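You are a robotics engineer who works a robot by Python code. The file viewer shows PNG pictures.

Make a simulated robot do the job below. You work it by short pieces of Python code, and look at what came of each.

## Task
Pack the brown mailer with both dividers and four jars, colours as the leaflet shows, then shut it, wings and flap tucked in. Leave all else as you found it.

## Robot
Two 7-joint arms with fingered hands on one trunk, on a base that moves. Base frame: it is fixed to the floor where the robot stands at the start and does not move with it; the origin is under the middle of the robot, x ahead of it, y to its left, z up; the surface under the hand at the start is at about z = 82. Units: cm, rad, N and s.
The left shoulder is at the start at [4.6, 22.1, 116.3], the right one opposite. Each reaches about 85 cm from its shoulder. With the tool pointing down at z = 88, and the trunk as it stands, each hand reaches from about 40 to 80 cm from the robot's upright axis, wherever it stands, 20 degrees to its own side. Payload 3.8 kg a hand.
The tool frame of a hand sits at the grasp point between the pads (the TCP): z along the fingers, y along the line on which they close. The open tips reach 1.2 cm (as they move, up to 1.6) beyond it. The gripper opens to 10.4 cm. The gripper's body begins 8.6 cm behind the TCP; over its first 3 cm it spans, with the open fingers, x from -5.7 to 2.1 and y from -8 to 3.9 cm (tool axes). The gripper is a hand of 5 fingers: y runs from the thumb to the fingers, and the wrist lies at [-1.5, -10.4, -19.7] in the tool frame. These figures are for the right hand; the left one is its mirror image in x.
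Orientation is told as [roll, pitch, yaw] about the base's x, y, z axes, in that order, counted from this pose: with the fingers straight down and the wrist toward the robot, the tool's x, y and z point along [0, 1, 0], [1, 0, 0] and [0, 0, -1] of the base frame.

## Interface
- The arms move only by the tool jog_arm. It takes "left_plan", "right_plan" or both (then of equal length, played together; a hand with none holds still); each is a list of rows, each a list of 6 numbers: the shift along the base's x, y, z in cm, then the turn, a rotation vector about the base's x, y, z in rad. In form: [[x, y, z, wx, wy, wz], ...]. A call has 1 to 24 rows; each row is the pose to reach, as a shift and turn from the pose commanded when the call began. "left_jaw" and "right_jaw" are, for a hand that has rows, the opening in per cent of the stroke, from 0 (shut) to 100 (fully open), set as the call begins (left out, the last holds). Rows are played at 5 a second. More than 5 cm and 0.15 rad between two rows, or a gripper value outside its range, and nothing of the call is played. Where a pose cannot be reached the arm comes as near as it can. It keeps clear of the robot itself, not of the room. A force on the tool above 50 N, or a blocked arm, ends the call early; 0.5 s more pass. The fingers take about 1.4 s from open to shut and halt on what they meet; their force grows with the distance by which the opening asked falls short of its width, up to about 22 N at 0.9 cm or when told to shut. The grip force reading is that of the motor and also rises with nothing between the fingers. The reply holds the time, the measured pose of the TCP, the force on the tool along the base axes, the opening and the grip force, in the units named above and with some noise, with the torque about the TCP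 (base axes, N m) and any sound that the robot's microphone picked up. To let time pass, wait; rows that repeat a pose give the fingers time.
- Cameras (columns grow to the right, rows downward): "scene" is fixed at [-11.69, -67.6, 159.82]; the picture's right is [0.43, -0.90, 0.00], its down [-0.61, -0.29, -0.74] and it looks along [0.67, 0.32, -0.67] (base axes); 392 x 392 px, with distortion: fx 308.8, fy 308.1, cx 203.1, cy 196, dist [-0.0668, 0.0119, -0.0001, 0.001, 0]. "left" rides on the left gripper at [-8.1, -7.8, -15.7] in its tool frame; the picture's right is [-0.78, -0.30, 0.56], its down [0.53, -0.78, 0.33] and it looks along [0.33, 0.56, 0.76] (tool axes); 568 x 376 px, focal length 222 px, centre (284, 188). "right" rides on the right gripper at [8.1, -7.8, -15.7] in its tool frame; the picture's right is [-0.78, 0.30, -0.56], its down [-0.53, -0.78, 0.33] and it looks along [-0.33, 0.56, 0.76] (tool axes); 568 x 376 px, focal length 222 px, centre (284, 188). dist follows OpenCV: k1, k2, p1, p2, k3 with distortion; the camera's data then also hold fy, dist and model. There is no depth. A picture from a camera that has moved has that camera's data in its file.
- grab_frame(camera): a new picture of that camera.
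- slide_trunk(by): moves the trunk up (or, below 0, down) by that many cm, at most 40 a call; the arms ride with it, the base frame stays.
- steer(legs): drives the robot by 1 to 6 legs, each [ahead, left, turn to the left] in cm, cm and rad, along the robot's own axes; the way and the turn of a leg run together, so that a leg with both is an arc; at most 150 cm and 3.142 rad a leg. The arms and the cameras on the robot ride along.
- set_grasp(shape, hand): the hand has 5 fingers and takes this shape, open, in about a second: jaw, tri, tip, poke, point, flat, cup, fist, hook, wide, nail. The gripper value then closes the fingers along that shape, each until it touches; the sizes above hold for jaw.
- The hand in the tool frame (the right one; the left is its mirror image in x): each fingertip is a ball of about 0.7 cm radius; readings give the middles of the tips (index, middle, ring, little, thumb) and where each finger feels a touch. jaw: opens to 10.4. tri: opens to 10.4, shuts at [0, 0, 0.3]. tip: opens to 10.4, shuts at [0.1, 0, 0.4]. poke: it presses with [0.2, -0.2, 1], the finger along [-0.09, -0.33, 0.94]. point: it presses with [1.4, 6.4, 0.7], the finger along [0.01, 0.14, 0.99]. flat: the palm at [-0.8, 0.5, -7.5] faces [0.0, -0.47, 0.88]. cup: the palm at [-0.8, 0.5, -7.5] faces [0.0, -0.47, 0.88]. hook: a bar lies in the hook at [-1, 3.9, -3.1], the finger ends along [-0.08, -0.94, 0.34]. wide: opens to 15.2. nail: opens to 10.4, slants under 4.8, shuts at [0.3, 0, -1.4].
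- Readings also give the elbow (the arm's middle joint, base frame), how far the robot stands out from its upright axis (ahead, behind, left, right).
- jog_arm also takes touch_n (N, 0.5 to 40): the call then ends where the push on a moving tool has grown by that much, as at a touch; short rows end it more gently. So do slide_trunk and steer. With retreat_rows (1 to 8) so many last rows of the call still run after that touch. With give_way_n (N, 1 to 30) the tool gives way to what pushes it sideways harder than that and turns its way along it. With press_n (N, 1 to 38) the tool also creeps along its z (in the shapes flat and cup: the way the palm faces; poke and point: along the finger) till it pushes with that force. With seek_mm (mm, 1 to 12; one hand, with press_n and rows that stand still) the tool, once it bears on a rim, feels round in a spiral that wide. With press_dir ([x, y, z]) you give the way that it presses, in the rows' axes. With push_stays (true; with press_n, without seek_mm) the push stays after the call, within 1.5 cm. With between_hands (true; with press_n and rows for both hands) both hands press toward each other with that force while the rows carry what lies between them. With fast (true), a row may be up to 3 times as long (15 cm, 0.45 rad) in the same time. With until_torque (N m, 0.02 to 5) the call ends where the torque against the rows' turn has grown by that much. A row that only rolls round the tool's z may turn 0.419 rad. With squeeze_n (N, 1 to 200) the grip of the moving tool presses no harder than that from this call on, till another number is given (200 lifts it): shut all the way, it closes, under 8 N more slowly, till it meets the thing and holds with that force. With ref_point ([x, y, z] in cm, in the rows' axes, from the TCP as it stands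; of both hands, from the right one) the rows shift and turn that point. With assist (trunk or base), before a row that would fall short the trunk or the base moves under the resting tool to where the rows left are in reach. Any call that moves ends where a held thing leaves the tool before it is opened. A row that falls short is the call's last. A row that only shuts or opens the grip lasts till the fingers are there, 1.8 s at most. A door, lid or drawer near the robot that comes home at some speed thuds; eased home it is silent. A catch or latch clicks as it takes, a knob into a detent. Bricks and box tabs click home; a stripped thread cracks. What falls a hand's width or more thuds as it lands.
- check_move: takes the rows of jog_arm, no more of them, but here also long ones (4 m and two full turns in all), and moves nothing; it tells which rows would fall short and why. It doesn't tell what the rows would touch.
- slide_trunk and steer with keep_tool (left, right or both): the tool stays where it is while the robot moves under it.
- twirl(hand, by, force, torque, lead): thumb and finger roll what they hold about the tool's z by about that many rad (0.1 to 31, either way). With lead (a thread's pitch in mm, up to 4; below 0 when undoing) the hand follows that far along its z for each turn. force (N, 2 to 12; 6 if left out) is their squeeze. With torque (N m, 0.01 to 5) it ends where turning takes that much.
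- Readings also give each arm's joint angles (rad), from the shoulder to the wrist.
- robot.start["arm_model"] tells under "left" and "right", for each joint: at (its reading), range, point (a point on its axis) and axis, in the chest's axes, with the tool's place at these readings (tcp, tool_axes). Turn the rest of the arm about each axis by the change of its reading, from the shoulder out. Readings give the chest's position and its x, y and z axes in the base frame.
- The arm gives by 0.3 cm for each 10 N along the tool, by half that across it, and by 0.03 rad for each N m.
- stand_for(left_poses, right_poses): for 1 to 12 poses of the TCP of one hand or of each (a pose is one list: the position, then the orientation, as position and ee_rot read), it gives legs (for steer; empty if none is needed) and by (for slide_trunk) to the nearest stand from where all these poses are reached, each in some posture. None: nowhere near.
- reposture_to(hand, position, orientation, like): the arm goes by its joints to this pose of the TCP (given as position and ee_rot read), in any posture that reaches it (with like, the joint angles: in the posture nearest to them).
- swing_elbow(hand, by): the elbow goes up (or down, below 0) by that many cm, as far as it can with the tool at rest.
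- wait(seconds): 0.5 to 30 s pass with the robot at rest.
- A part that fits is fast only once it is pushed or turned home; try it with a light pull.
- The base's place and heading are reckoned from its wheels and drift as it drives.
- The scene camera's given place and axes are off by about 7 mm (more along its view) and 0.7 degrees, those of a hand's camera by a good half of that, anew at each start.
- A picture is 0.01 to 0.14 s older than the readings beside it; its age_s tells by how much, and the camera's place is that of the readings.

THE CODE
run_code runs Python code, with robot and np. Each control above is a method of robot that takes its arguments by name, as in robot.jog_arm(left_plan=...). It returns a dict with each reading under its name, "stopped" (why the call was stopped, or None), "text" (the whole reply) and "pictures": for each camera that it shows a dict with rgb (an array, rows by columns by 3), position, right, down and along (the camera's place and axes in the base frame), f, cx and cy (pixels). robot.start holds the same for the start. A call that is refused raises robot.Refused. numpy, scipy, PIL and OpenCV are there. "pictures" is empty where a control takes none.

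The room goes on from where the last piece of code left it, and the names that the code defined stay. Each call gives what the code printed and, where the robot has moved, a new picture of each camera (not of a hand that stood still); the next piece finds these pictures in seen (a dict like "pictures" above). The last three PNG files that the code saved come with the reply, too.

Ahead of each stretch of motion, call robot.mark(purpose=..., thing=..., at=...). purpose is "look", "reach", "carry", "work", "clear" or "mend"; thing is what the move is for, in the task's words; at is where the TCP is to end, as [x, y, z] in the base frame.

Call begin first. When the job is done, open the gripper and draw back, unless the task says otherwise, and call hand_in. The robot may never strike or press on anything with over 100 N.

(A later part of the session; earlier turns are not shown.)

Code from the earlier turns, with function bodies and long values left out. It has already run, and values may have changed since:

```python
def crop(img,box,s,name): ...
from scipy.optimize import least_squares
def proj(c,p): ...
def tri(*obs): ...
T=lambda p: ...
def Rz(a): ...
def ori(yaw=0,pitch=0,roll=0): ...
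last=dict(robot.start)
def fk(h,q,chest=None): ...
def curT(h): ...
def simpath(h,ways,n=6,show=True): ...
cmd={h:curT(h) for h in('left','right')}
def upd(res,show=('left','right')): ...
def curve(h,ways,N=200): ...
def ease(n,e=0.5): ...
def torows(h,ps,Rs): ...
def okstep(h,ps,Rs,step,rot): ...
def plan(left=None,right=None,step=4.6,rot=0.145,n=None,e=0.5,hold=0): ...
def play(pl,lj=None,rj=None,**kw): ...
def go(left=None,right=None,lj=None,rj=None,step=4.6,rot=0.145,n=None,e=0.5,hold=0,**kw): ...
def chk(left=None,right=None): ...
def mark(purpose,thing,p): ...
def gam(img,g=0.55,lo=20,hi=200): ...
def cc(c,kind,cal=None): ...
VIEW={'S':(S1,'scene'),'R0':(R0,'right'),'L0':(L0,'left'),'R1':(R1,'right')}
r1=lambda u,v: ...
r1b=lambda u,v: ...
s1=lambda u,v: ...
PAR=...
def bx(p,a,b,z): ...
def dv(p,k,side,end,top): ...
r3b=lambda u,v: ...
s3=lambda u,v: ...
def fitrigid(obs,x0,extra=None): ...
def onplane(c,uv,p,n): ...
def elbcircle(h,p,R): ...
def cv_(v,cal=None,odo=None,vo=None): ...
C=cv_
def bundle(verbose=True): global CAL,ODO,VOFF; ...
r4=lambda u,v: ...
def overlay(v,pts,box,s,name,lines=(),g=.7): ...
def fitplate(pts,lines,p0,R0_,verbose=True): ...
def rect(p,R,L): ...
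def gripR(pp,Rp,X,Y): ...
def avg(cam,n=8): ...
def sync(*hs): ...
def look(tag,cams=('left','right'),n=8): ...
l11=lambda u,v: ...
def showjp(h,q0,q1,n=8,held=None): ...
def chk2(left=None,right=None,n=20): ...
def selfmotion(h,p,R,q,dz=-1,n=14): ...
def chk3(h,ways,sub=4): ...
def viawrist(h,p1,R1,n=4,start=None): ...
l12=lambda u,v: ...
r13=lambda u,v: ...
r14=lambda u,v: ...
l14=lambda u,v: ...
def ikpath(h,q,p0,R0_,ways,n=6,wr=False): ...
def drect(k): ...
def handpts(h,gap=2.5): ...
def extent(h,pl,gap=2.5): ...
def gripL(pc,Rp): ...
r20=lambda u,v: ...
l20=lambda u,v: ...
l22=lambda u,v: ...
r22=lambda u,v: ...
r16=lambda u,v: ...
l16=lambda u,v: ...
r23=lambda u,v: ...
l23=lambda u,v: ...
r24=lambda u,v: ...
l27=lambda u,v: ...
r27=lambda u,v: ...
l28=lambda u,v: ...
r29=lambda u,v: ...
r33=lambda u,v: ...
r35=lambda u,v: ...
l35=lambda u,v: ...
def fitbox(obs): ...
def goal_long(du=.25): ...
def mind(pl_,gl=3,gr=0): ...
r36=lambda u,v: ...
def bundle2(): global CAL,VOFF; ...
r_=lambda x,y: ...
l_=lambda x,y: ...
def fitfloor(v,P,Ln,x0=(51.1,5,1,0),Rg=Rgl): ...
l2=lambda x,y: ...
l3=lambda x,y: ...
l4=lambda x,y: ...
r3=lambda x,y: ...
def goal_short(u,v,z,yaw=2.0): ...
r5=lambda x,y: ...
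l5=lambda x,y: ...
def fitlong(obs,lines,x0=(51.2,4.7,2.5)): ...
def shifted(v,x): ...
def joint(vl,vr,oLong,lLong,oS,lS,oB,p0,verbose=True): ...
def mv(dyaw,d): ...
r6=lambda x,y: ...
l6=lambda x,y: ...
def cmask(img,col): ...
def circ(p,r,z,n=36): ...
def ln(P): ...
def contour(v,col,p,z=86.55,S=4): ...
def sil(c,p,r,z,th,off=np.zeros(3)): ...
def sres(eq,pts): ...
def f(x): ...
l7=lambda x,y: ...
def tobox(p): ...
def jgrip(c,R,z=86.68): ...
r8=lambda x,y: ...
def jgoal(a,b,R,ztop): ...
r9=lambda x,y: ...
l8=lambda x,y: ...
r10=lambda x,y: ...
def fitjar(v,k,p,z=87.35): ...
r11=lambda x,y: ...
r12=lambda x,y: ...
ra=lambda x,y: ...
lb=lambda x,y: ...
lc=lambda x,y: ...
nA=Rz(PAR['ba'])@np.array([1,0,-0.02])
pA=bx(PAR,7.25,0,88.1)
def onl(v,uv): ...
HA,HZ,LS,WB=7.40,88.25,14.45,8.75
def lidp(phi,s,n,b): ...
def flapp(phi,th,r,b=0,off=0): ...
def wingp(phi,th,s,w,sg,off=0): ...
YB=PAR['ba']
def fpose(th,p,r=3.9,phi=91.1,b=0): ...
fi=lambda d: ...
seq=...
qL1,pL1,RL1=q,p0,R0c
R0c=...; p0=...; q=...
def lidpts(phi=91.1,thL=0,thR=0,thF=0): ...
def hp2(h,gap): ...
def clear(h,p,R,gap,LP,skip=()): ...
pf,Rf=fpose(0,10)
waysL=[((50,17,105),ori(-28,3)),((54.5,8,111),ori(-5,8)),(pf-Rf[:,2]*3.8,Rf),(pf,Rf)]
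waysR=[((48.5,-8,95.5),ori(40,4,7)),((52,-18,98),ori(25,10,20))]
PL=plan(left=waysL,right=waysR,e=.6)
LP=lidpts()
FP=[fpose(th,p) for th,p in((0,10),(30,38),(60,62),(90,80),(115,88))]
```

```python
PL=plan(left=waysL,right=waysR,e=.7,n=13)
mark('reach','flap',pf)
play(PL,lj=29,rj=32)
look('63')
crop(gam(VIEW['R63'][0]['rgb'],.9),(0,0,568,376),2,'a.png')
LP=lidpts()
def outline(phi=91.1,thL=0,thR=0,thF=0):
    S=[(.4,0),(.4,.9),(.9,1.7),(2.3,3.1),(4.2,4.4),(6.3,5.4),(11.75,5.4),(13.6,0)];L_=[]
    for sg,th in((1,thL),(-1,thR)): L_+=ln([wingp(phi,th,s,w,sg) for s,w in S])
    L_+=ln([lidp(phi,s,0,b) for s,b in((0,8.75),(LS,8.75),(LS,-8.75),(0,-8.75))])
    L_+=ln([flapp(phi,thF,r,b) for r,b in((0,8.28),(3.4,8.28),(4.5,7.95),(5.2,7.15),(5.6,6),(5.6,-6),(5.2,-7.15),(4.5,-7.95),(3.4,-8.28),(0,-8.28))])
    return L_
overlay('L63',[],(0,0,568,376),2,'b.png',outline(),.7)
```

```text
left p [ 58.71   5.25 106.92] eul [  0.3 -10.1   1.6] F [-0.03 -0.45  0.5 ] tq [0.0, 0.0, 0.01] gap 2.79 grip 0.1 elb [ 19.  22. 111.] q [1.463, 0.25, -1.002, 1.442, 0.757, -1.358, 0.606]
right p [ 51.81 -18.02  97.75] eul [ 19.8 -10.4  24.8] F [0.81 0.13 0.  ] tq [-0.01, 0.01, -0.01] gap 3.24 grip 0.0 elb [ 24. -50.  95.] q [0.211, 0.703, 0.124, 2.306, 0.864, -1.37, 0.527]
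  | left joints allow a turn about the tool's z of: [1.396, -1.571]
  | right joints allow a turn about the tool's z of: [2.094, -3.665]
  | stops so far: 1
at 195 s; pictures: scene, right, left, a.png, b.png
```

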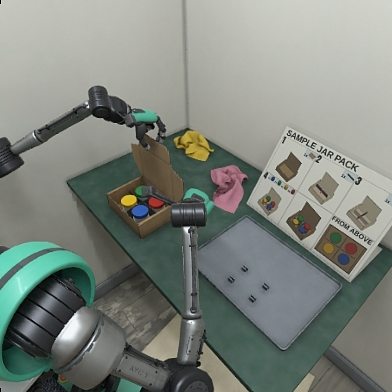

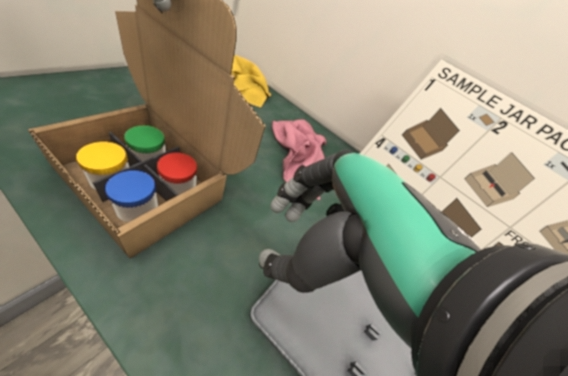

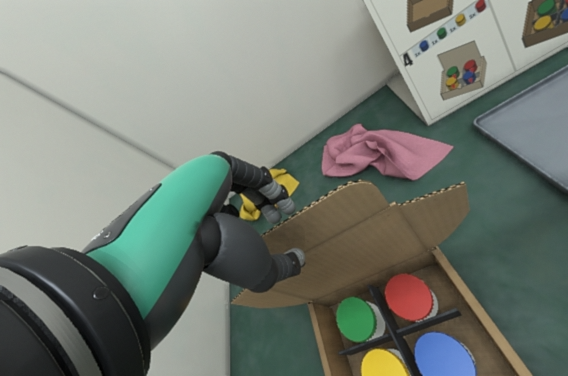

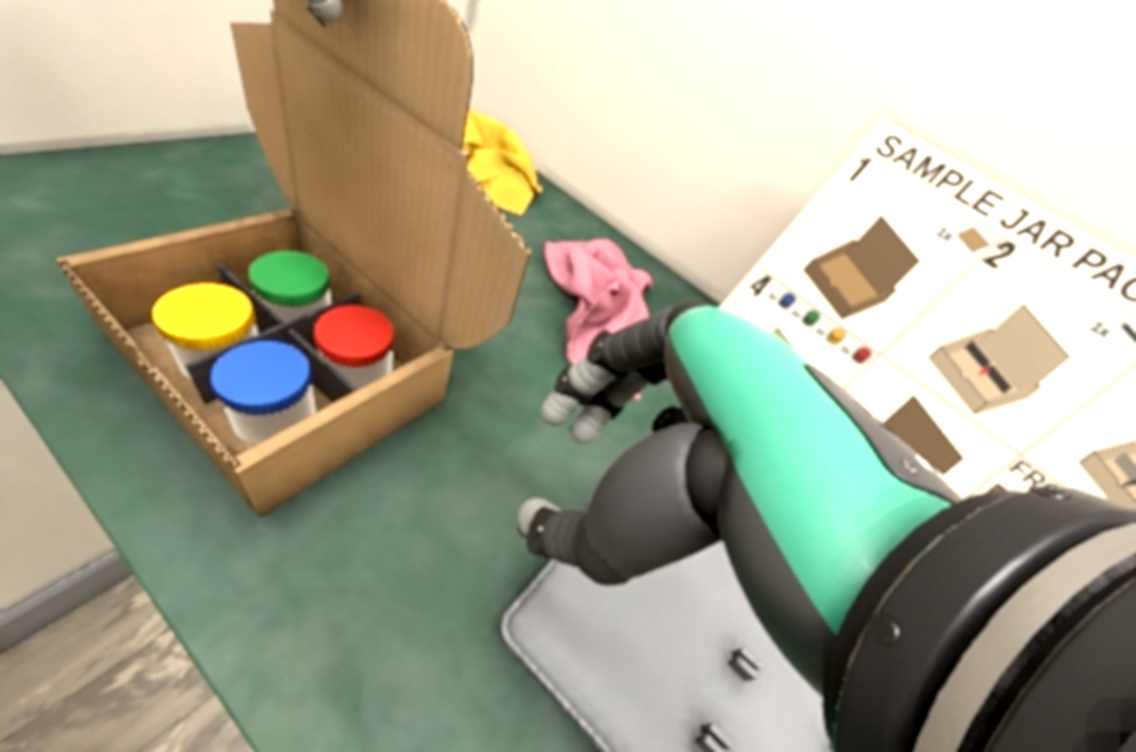

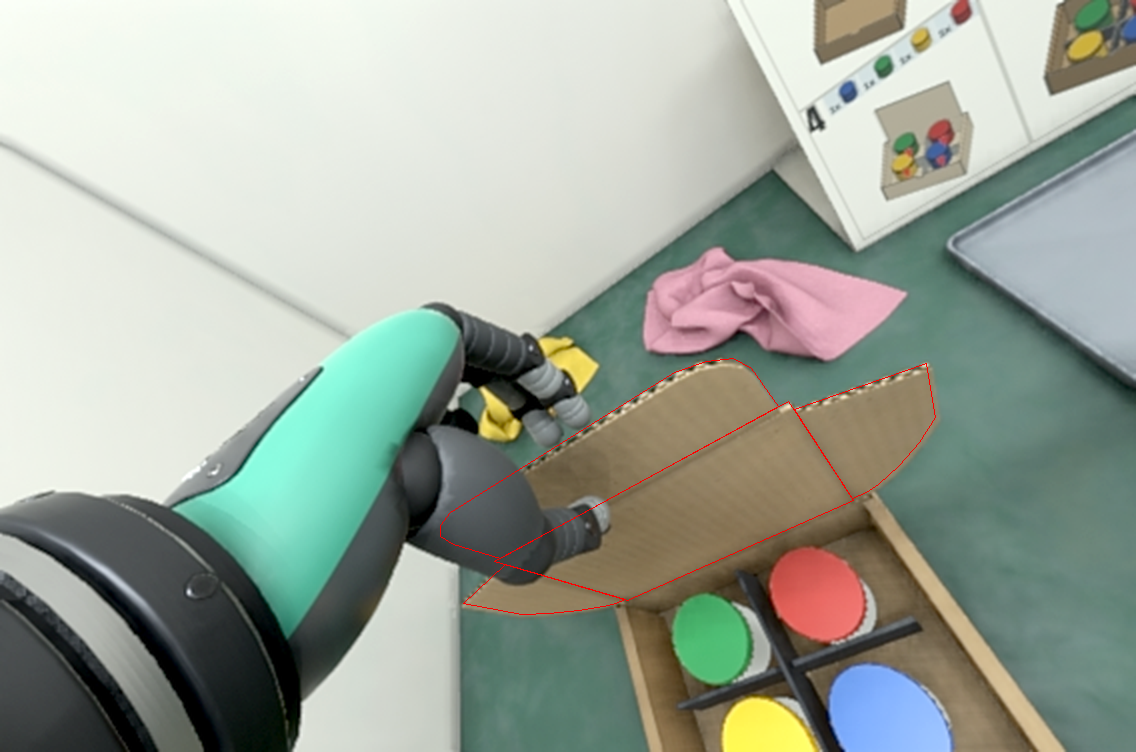

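```python
def arc(f,t0,t1,n,e=.5): 
    W=[f(t0+(t1-t0)*x) for x in ease(n,e)];return np.array([w[0] for w in W]),[w[1] for w in W]
pofth=lambda th:np.interp(th,[0,30,60,90,115],[10,38,62,80,88])
mark('work','flap',fpose(115,88)[0])
go(left=[cmd['left']],n=1,lj=0,squeeze_n=10)
play({'left':arc(lambda th:fpose(th,pofth(th)),0,50,8)})
look('64')
overlay('R64',[],(0,0,330,270),3,'a.png',outline(thF=50),.9)
overlay('L64',[],(180,100,568,376),2.8,'b.png',outline(thF=50),.7)
```

```text
left p [ 58.68   5.2  106.91] eul [  0.3 -10.    1.6] F [ 0.27 -0.64  0.5 ] tq [0.01, 0.1, 0.02] gap 0.0 grip 10.1 elb [ 19.  22. 111.] q [1.463, 0.25, -1.002, 1.442, 0.759, -1.36, 0.606]
  | left_mean force: [-0.21, 0.06, 0.15]
  | left_touch: [[-0.71, -0.04, -1.36], [0.9, -0.2, 0.34], -, -, [0.07, -0.58, 0.38]]
  | right_mean force: [-0.14, 0.21, -0.02]
  | left joints allow a turn about the tool's z of: [1.396, -1.571]
  | stops so far: 1
left p [ 55.14   5.15 105.8 ] eul [ -0.1 -54.3   1.4] F [0.15 0.93 2.3 ] tq [-0.01, 0.23, -0.03] gap 0.0 grip 9.8 elb [  9.  26. 100.] q [0.958, 0.545, -1.011, 1.998, -0.258, -0.843, 1.141]
  | left_touch: [[-0.77, 0.17, -1.48], [1.01, -0.16, 0.34], -, -, [0.01, -0.49, 0.5]]
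  | left joints allow a turn about the tool's z of: [5.76, -1.745]
  | stops so far: 1
at 198 s; pictures: scene, left, a.png, b.png
```

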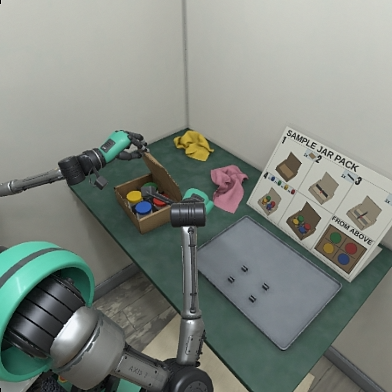

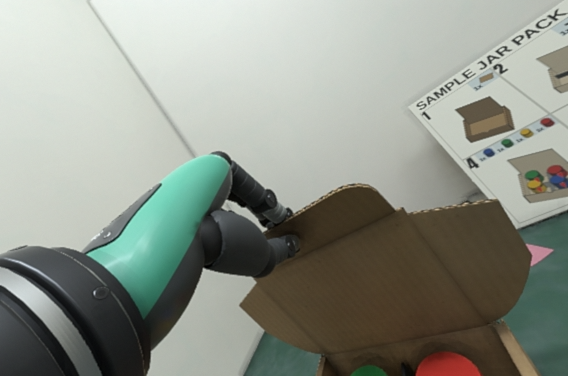

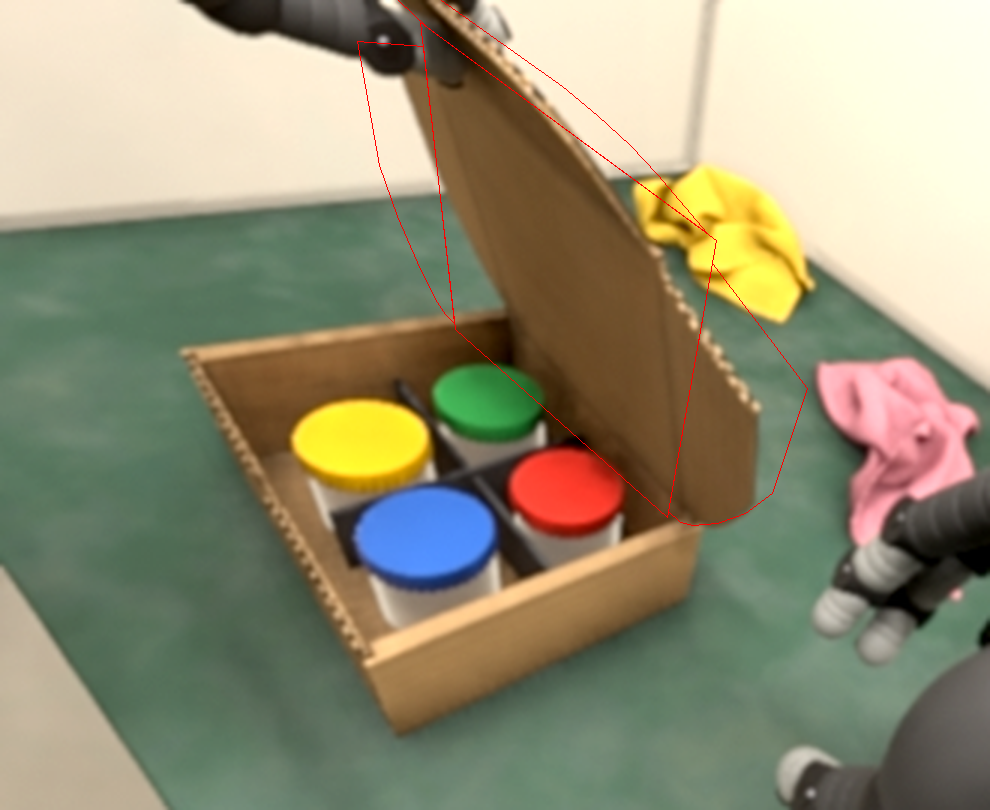

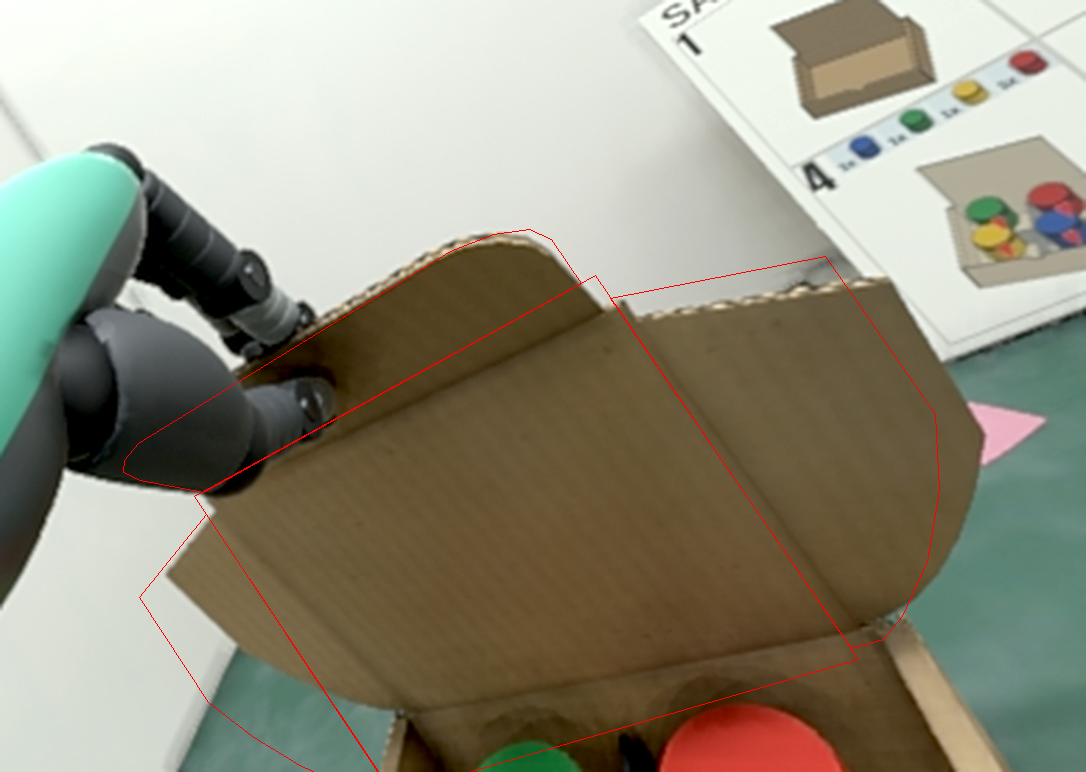

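```python
print(last['left_fingertips'])
def P_(par,a,b,z): return bx(par,a,b,z)
def fitstate(obs,lines=(),x0=None,free=('bu','bv','ba','phi','thF'),verbose=True):
    global PAR
    st=dict(ST);keep=dict(PAR)
    def setx(x):
        st.update(zip(free,x));PAR.update(bu=st['bu'],bv=st['bv'],ba=st['ba'])
    def pt(k):
        if k[0]=='box': return bx(PAR,*k[1:])
        if k[0]=='lid': return lidp(st['phi'],*k[1:])
        if k[0]=='flap': return flapp(st['phi'],st['thF'],*k[1:])
        if k[0]=='wl': return wingp(st['phi'],st['thL'],k[1],k[2],1,*k[3:])
        if k[0]=='wr': return wingp(st['phi'],st['thR'],k[1],k[2],-1,*k[3:])
    def f(x):
        setx(x);e=[]
        for v,k,uv in obs: e+=list(proj(C(v),pt(k))-uv)
        for v,k1,k2,uv in lines:
            a_=proj(C(v),pt(k1));b_=proj(C(v),pt(k2));tt=(b_-a_)/np.linalg.norm(b_-a_);d=np.array(uv)-a_;e.append(tt[0]*d[1]-tt[1]*d[0])
        return np.array(e)
    s=least_squares(f,[st[k] for k in free],loss='soft_l1');setx(s.x);ST.update(st)
    if verbose: print({k:round(float(v),2) for k,v in ST.items()},s.fun.round(1))
ST=dict(bu=PAR['bu'],bv=PAR['bv'],ba=PAR['ba'],phi=80,thF=30,thL=0,thR=0);PAR0=dict(PAR)
FLt=('box',-7.55,10,88.25);FRt=('box',-7.55,-10,88.25);BRt=('box',7.55,-10,88.25);BLt=('box',7.55,10,88.25);FRb=('box',-7.55,-10,82.0);FLb=('box',-7.55,10,82.0)
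ra=lambda x,y:(x/3,y/3);lb=lambda x,y:(180+x/2.8,100+y/2.8)
fitstate([('R64',FLt,ra(181,351)),('R64',FRt,ra(368,668)),('R64',FRb,ra(399,735)),('R64',BRt,ra(702,525)),('R64',('wr',11.75,5.4),ra(758,410)),
 ('L64',('wl',11.75,5.4),lb(166,573)),('L64',('wr',11.75,5.4),lb(888,279)),('L64',('wr',6.3,5.4),lb(987,435)),('L64',('lid',LS,0,-8.75),lb(623,298)),('L64',BRt,lb(906,617))],
 [('L64',('flap',5.6,6),('flap',5.6,-6),lb(300,335)),('L64',('flap',5.6,6),('flap',5.6,-6),lb(420,262))])
def show(v,box,s,name,g=.8): overlay(v,[],box,s,name,outline(ST['phi'],ST['thL'],ST['thR'],ST['thF'])+ln([bx(PAR,*k[1:]) for k in(FLt,FRt,BRt,BLt)]),g)
show('R64',(0,0,330,270),3,'a.png');show('L64',(180,100,568,376),2.8,'b.png',.7)
crop(gam(VIEW['L64'][0]['rgb'],.6),(220,150,340,280),8,'c.png')
```

```text
[[-0.79, 0.27, 0.44], [0.93, 0.4, 0.4], [2.46, -0.41, -6.54], [3.67, -0.67, -7.12], [0.1, -0.96, 0.28]]
{'bu': 53.17, 'bv': 5.49, 'ba': -6.96, 'phi': 78.31, 'thF': 28.2, 'thL': 0.0, 'thR': 0.0} [ 1.4  1.  -0.3  0.6 -0.4  2.5  0.5  2.   1.5  2.2  0.3 -0.2  0.5  0.6 -1.  -0.3 -1.2  0.9 -0.8  0.7  0.3 -0.3]
at 198 s; pictures: a.png, b.png, c.png
```

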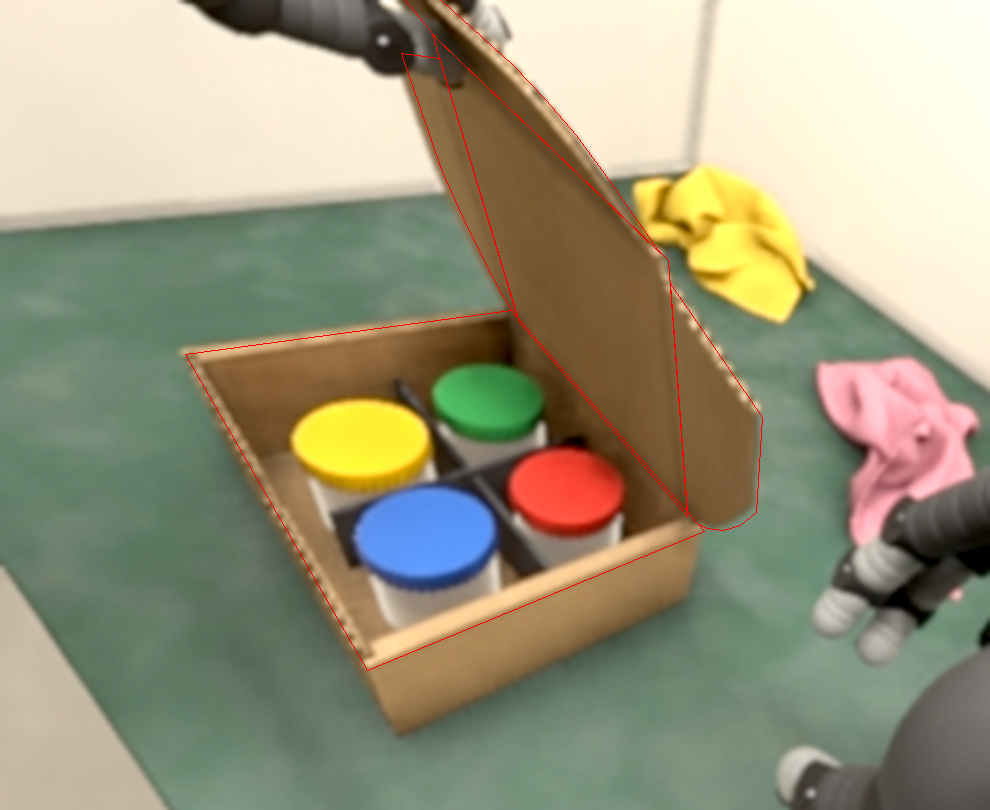

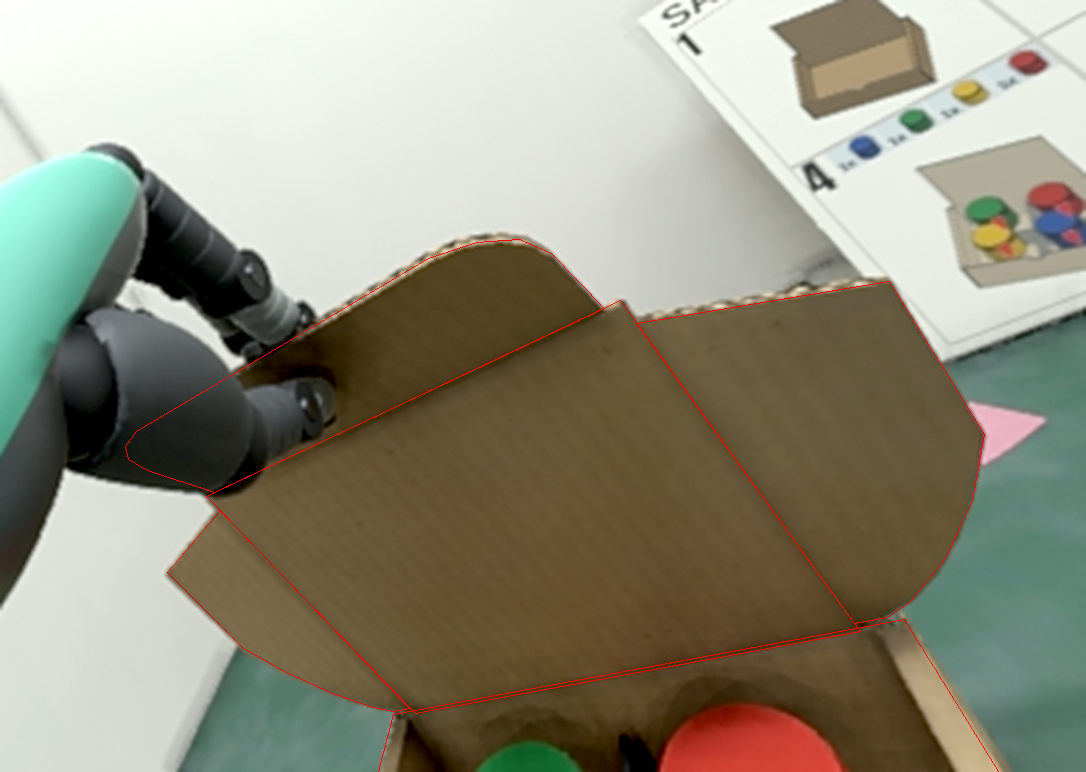

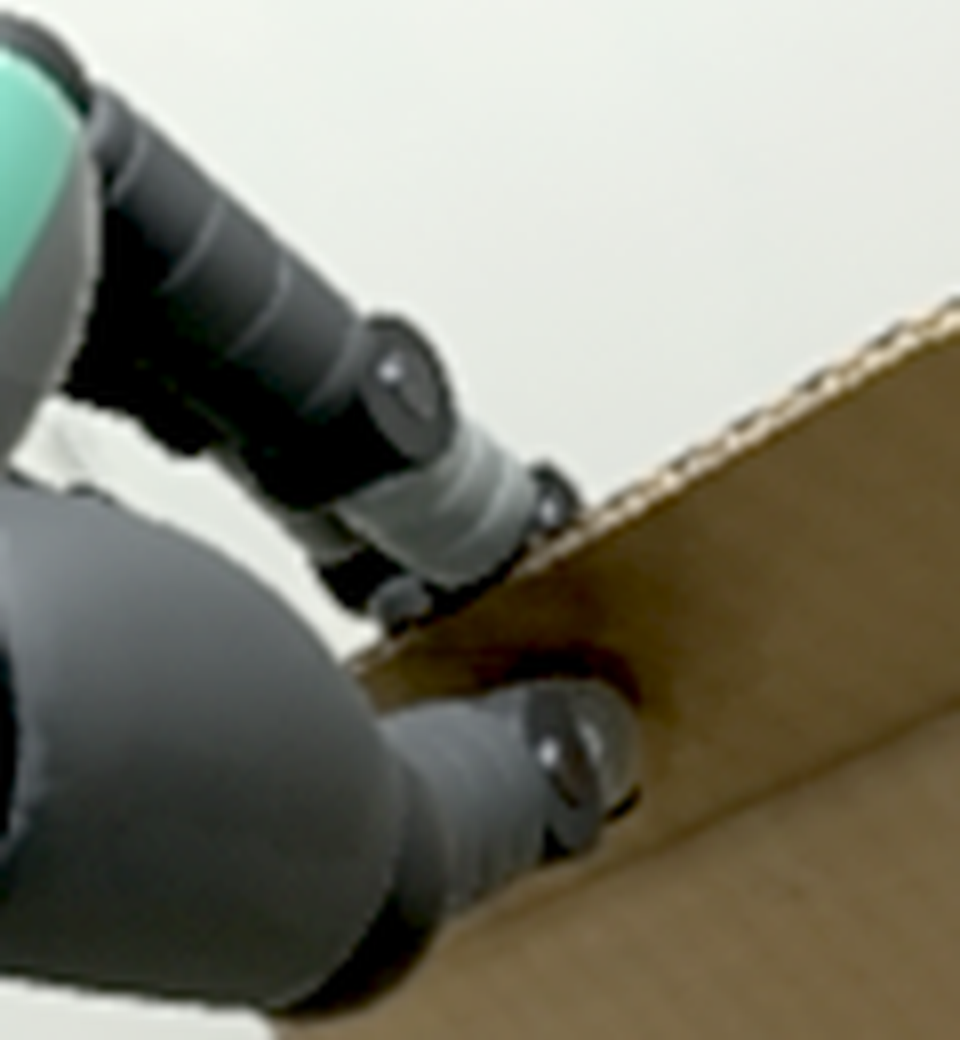

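```python
pm,Rm=curT('left');Pc=pm+.35*Rm[:,2]-.2*Rm[:,1]
s=least_squares(lambda x:flapp(ST['phi'],ST['thF'],x[0],x[1],x[2])-Pc,[3.9,0,0]);r0,b0,o0=s.x;print(s.x)
def fp2(th):
    k=(th-ST['thF'])/(80-ST['thF']);p=54.3+(82-54.3)*k**.9;R=ori(1.4-5*k,p,0)
    return flapp(ST['phi']+2.5*k,th,r0,b0,o0*(1-k))-.35*R[:,2]+.2*R[:,1],R
pa,Ra_=arc(fp2,ST['thF'],80,8);print(cmd['left'][0],pa)
print(ikpath('left',np.array(last['left_joint angles']),pm,Rm,[(pa[3],Ra_[3]),(pa[-1],Ra_[-1])]))
play({'left':(pa,Ra_)})
look('65')
ST['phi']=80.8;ST['thF']=80
show('R65',(0,0,330,270),3,'a.png');show('L65',(180,100,568,376),2.8,'b.png',.7)
```

```text
[ 3.81 -0.08  0.17]
[ 55.44   5.1  105.55] [[ 54.96   5.17 105.62]
 [ 54.72   5.2  105.34]
 [ 54.48   5.22 104.96]
 [ 54.28   5.25 104.49]
 [ 54.14   5.27 103.98]
 [ 54.09   5.28 103.5 ]
 [ 54.09   5.28 103.1 ]
 [ 54.12   5.28 102.81]]
(array([ 0.64,  0.5 , -0.95,  1.78, -1.65, -0.59,  2.21]), {'err': np.float64(0.0), 'tr': np.float64(3.9), 'ev': 26, 'ez': 93, 'j6': np.float64(0.48), 'mg': np.float64(0.52)})
left p [ 53.78   5.22 103.17] eul [ -1.7 -82.4  -1.8] F [-1.9  -0.38  7.3 ] tq [-0.05, -0.03, 0.01] gap 0.0 grip 9.4 elb [ 3. 22. 93.] q [0.578, 0.461, -0.867, 1.803, -1.703, -0.531, 2.206]
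  | left_touch: [[-0.74, 0.0, 0.52], [0.86, -0.02, 0.36], -, -, [0.04, -0.28, 0.33]]
  | left joints allow a turn about the tool's z of: [2.618, -1.571]
  | stops so far: 1
at 200 s; pictures: scene, left, a.png, b.png
```

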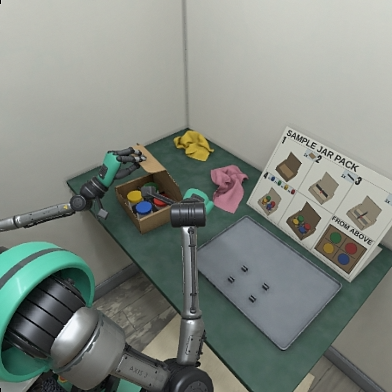

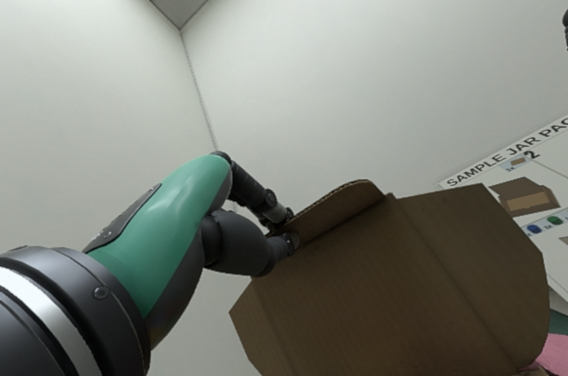

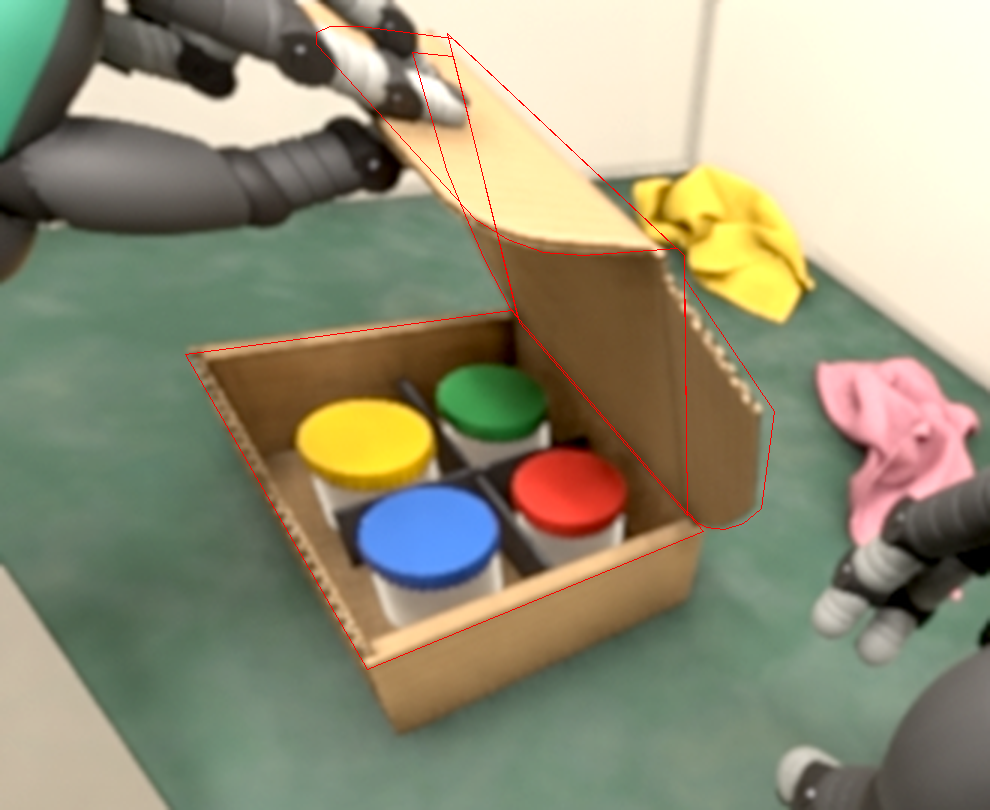

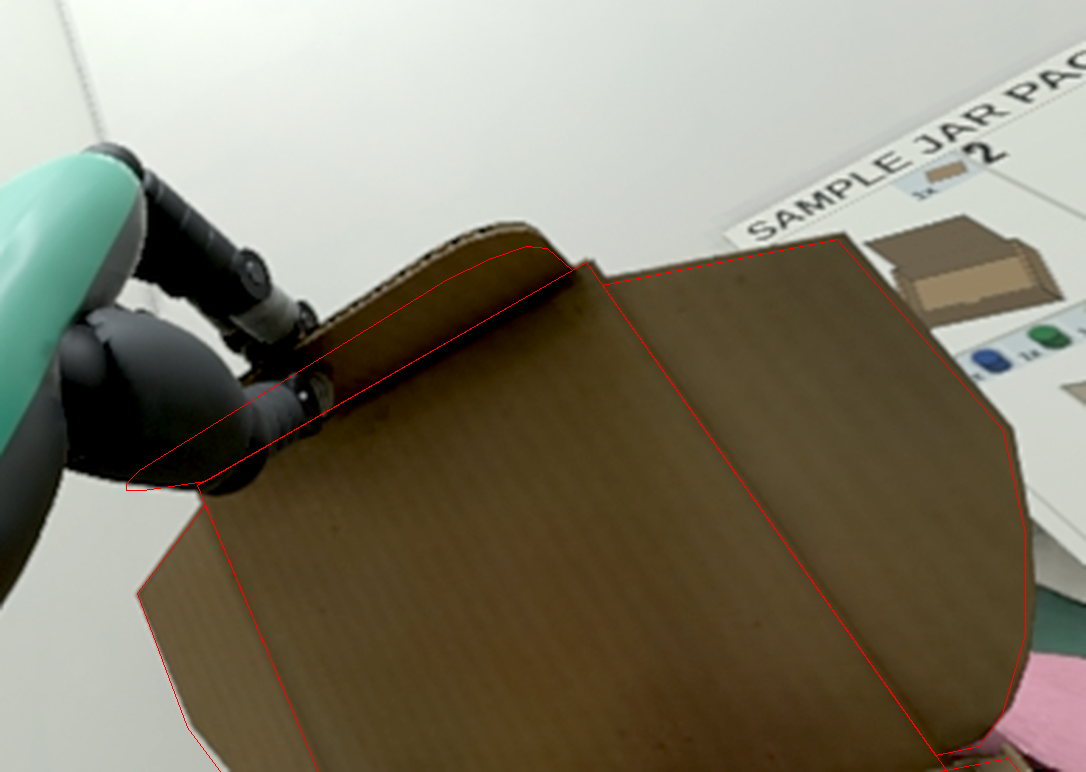

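```python
FR=('flap',5.6,-6);FL=('flap',5.6,6)
fitstate([('R65',FLt,ra(187,349)),('R65',FRt,ra(371,667)),('R65',FRb,ra(401,733)),('R65',BRt,ra(704,525)),('R65',('wr',11.75,5.4),ra(761,410)),
 ('L65',('wl',11.75,5.4),lb(136,595)),('L65',('wr',11.75,5.4),lb(846,234)),('L65',('wr',6.3,5.4),lb(1014,430)),('L65',('lid',LS,0,-8.75),lb(592,260))],
 [('L65',FL,FR,lb(330,327)),('L65',FL,FR,lb(440,251))])
ST65=dict(ST)
go(left=[cmd['left']],n=1,lj=36)
look('66')
show('R66',(0,0,330,270),3,'a.png');show('L66',(180,100,568,376),2.8,'b.png',.7)
```

```text
{'bu': 53.37, 'bv': 5.44, 'ba': -7.58, 'phi': 78.18, 'thF': -54.12, 'thL': 0.0, 'thR': 0.0} [ 2.2  1.1 -0.5  0.  -0.4  2.3  0.7  2.1  1.   2.5 -0.1  0.4 -0.1  0.8 -0.2  0.4 -1.8  0.2  0.7 -0.6]
left p [ 53.73   5.27 103.45] eul [ -2.  -82.7  -1.8] F [-0.38  0.38  1.2 ] tq [0.0, 0.01, 0.02] gap 3.92 grip 0.1 elb [ 3. 22. 93.] q [0.579, 0.466, -0.869, 1.81, -1.703, -0.532, 2.21]
  | left_mean force: [0.57, 0.4, 1.83]
  | left_touch: [[-0.89, 2.49, -0.59], [0.95, 2.19, 0.06], -, -, -]
  | right_mean force: [-0.1, 0.09, -0.17]
  | left joints allow a turn about the tool's z of: [2.618, -1.396]
  | stops so far: 1
at 203 s; pictures: scene, left, a.png, b.png
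```

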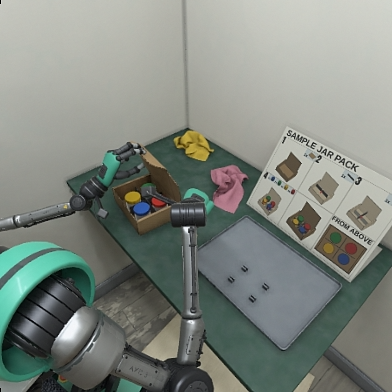

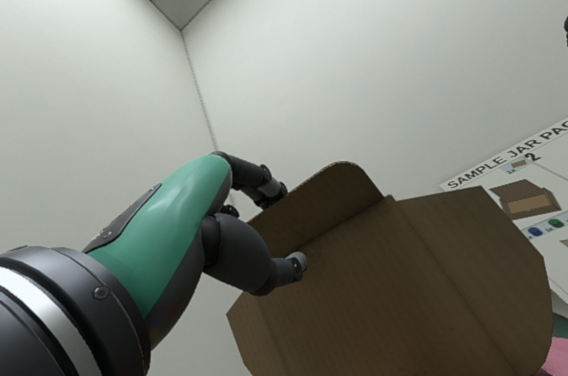

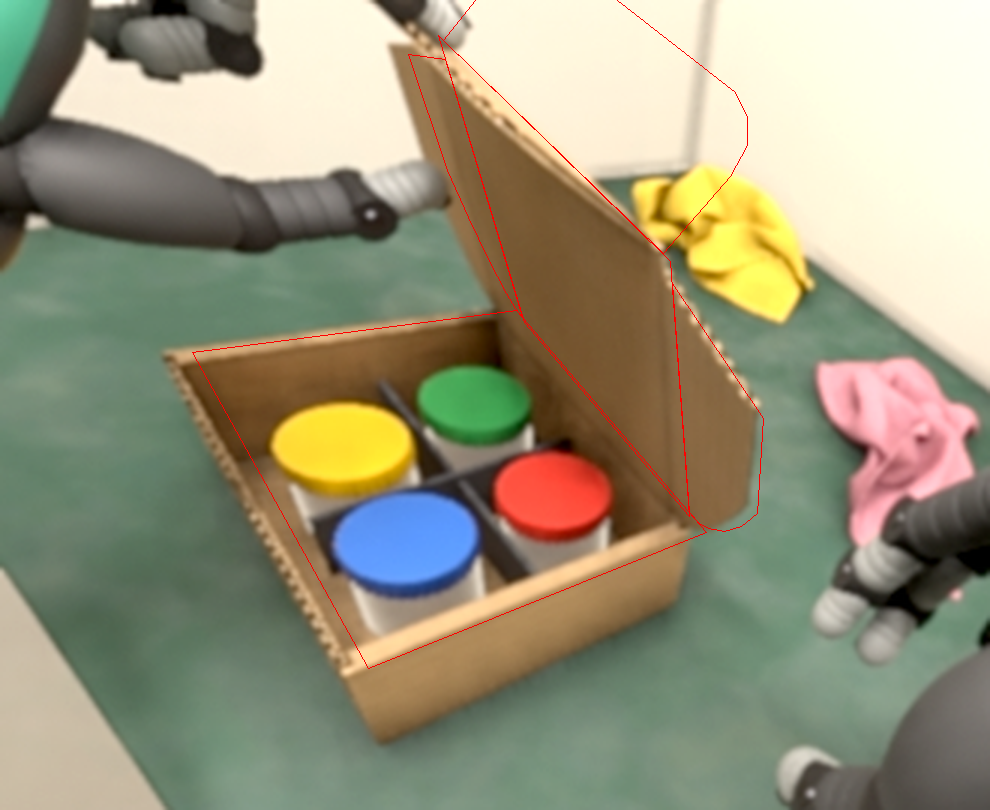

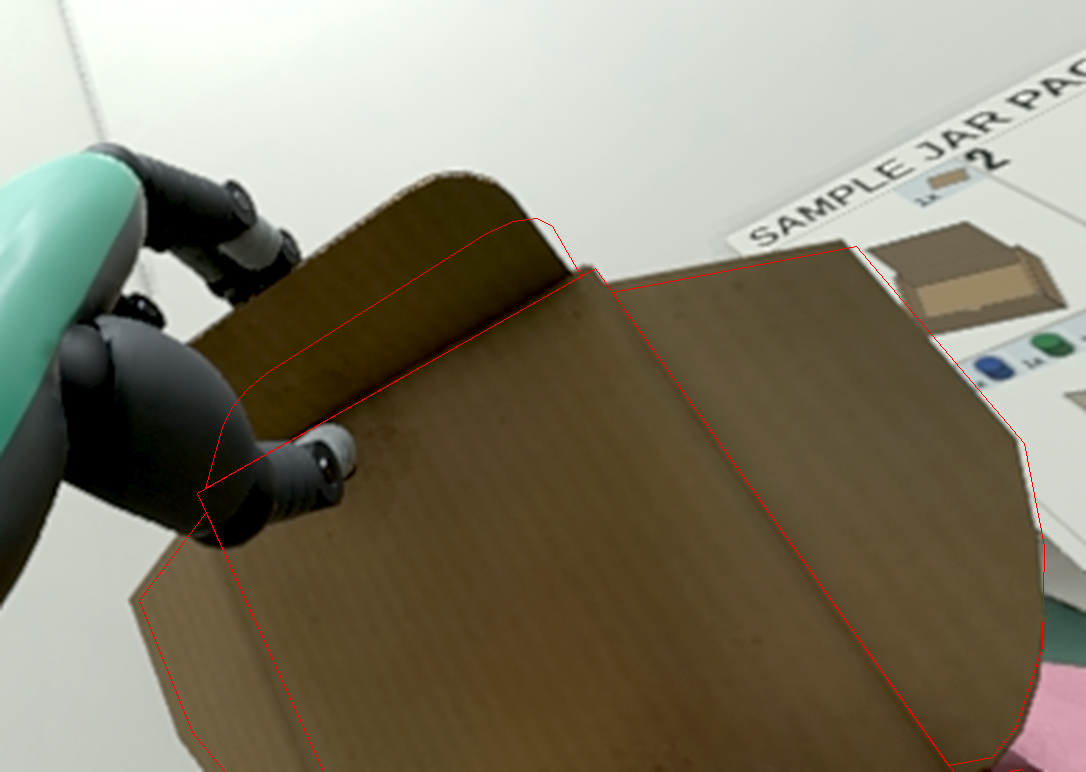

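```python
ST['thF']=75
fitstate([('R65',FLt,ra(187,349)),('R65',FRt,ra(371,667)),('R65',FRb,ra(401,733)),('R65',BRt,ra(704,525)),('R65',('wr',11.75,5.4),ra(761,410)),
 ('L65',('wl',11.75,5.4),lb(136,595)),('L65',('wr',11.75,5.4),lb(846,234)),('L65',('wr',6.3,5.4),lb(1014,430)),('L65',('lid',LS,0,-8.75),lb(592,260))],
 [('L65',FL,FR,lb(330,327)),('L65',FL,FR,lb(440,251))])
ST['thF']=50
fitstate([('R66',FLt,ra(162,355)),('R66',FRt,ra(346,677)),('R66',FRb,ra(383,743)),('R66',BRt,ra(690,530)),('R66',('wr',11.75,5.4),ra(758,405)),('R66',('wl',11.75,5.4),ra(389,45)),
 ('L66',('wl',11.75,5.4),lb(129,601)),('L66',('wr',11.75,5.4),lb(843,240)),('L66',('wr',6.3,5.4),lb(1016,438)),('L66',('lid',LS,0,-8.75),lb(588,265))],
 [('L66',FL,FR,lb(310,256)),('L66',FL,FR,lb(410,190))])
show('R66',(0,0,330,270),3,'a.png');show('L66',(180,100,568,376),2.8,'b.png',.7)
pm,Rm=curT('left');ft=np.array(last['left_fingertips']);print(ft)
for i in(0,1):
    s=least_squares(lambda x:flapp(ST['phi'],ST['thF'],x[0],x[1],x[2])-(pm+Rm@ft[i]),[3.9,0,0]);print(s.x)
```

```text
{'bu': 53.37, 'bv': 5.44, 'ba': -7.58, 'phi': 78.18, 'thF': 70.96, 'thL': 0.0, 'thR': 0.0} [ 2.2  1.1 -0.5  0.  -0.4  2.3  0.7  2.1  1.   2.5 -0.1  0.4 -0.1  0.8 -0.2  0.4 -1.8  0.2  0.7 -0.6]
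{'bu': 52.52, 'bv': 5.66, 'ba': -6.6, 'phi': 81.18, 'thF': 43.83, 'thL': 0.0, 'thR': 0.0} [ 0.2  0.4  0.1 -0.  -0.8  2.1  0.5  1.   0.6  2.3  1.7  1.  -1.1  0.3  0.4  2.3 -0.1  2.6 -0.5  0.9 -0.5  0.5]
[[-0.88  2.59  0.39]
 [ 0.99  2.71  0.35]
 [ 2.45 -0.6  -5.62]
 [ 3.58 -0.75 -6.22]
 [ 0.08 -2.69  0.33]]
[ 4.62 -1.08  0.81]
[4.78 0.79 0.83]
at 203 s; pictures: a.png, b.png
```

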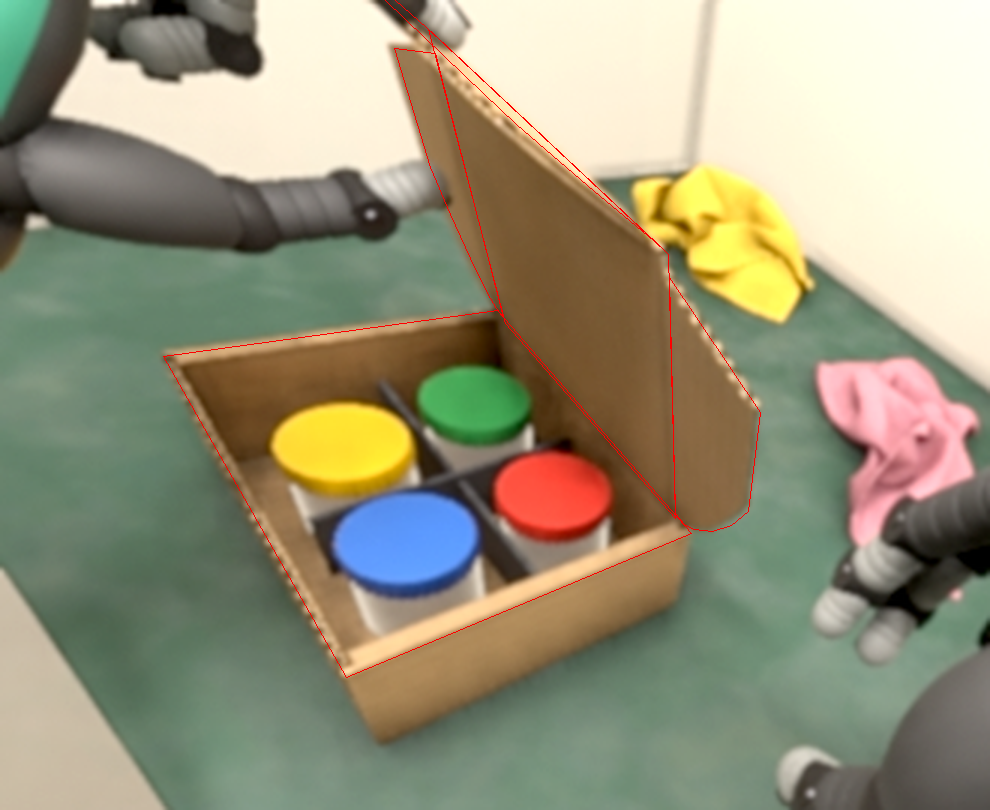

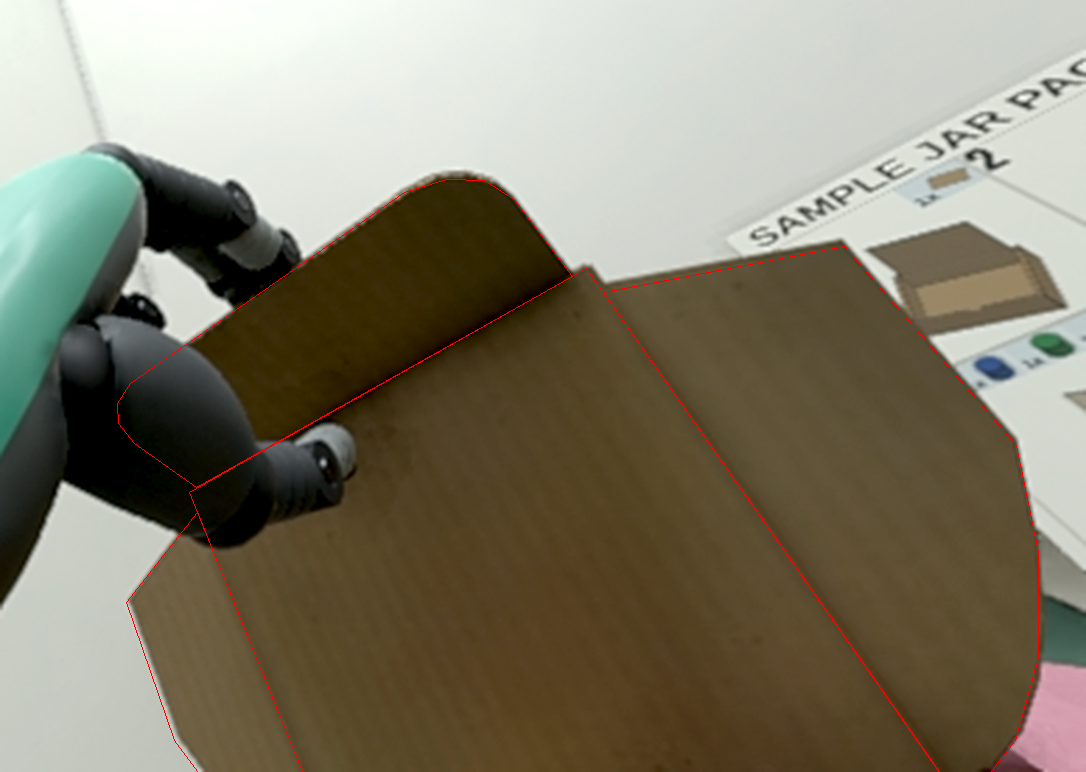

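```python
pm,Rm=curT('left');ball=ft[:2].mean(0);th0=ST['thF'];phi0=ST['phi']
s=least_squares(lambda x:flapp(phi0,th0,*x)-(pm+Rm@ball),[3.9,0,0]);r0,b0,o0=s.x
def fp3(th):
    k=(th-th0)/(107-th0);R=ori(-1.8-3*k,82.7,-1*(1-k))
    return flapp(phi0+1.0*k,th,r0-.8*k,b0,o0-.1*k)-R@ball,R
pa,Ra_=arc(fp3,th0,107,8);print(pm,pa)
play({'left':(pa,Ra_)})
look('67')
ST['thF']=104
show('R67',(0,0,330,270),3,'a.png');show('L67',(180,100,568,376),2.8,'b.png',.7)
```

```text
[ 53.73   5.27 103.45] [[ 53.51   5.29 103.11]
 [ 53.25   5.33 102.6 ]
 [ 53.02   5.36 101.94]
 [ 52.91   5.38 101.2 ]
 [ 52.93   5.38 100.46]
 [ 53.05   5.37  99.82]
 [ 53.23   5.35  99.32]
 [ 53.38   5.34  99.  ]]
left p [53.18  5.41 99.21] eul [ -0.1 -83.3  -4.4] F [-1.64  0.28  4.9 ] tq [-0.03, -0.06, 0.04] gap 3.77 grip 0.1 elb [ 3. 23. 93.] q [0.592, 0.501, -0.965, 1.717, -1.857, -0.644, 2.4]
  | left_touch: [[-0.97, 2.06, 0.71], [0.58, 2.29, 0.98], -, -, -]
  | left joints allow a turn about the tool's z of: [5.061, -1.745]
  | stops so far: 1
at 205 s; pictures: scene, left, a.png, b.png
```

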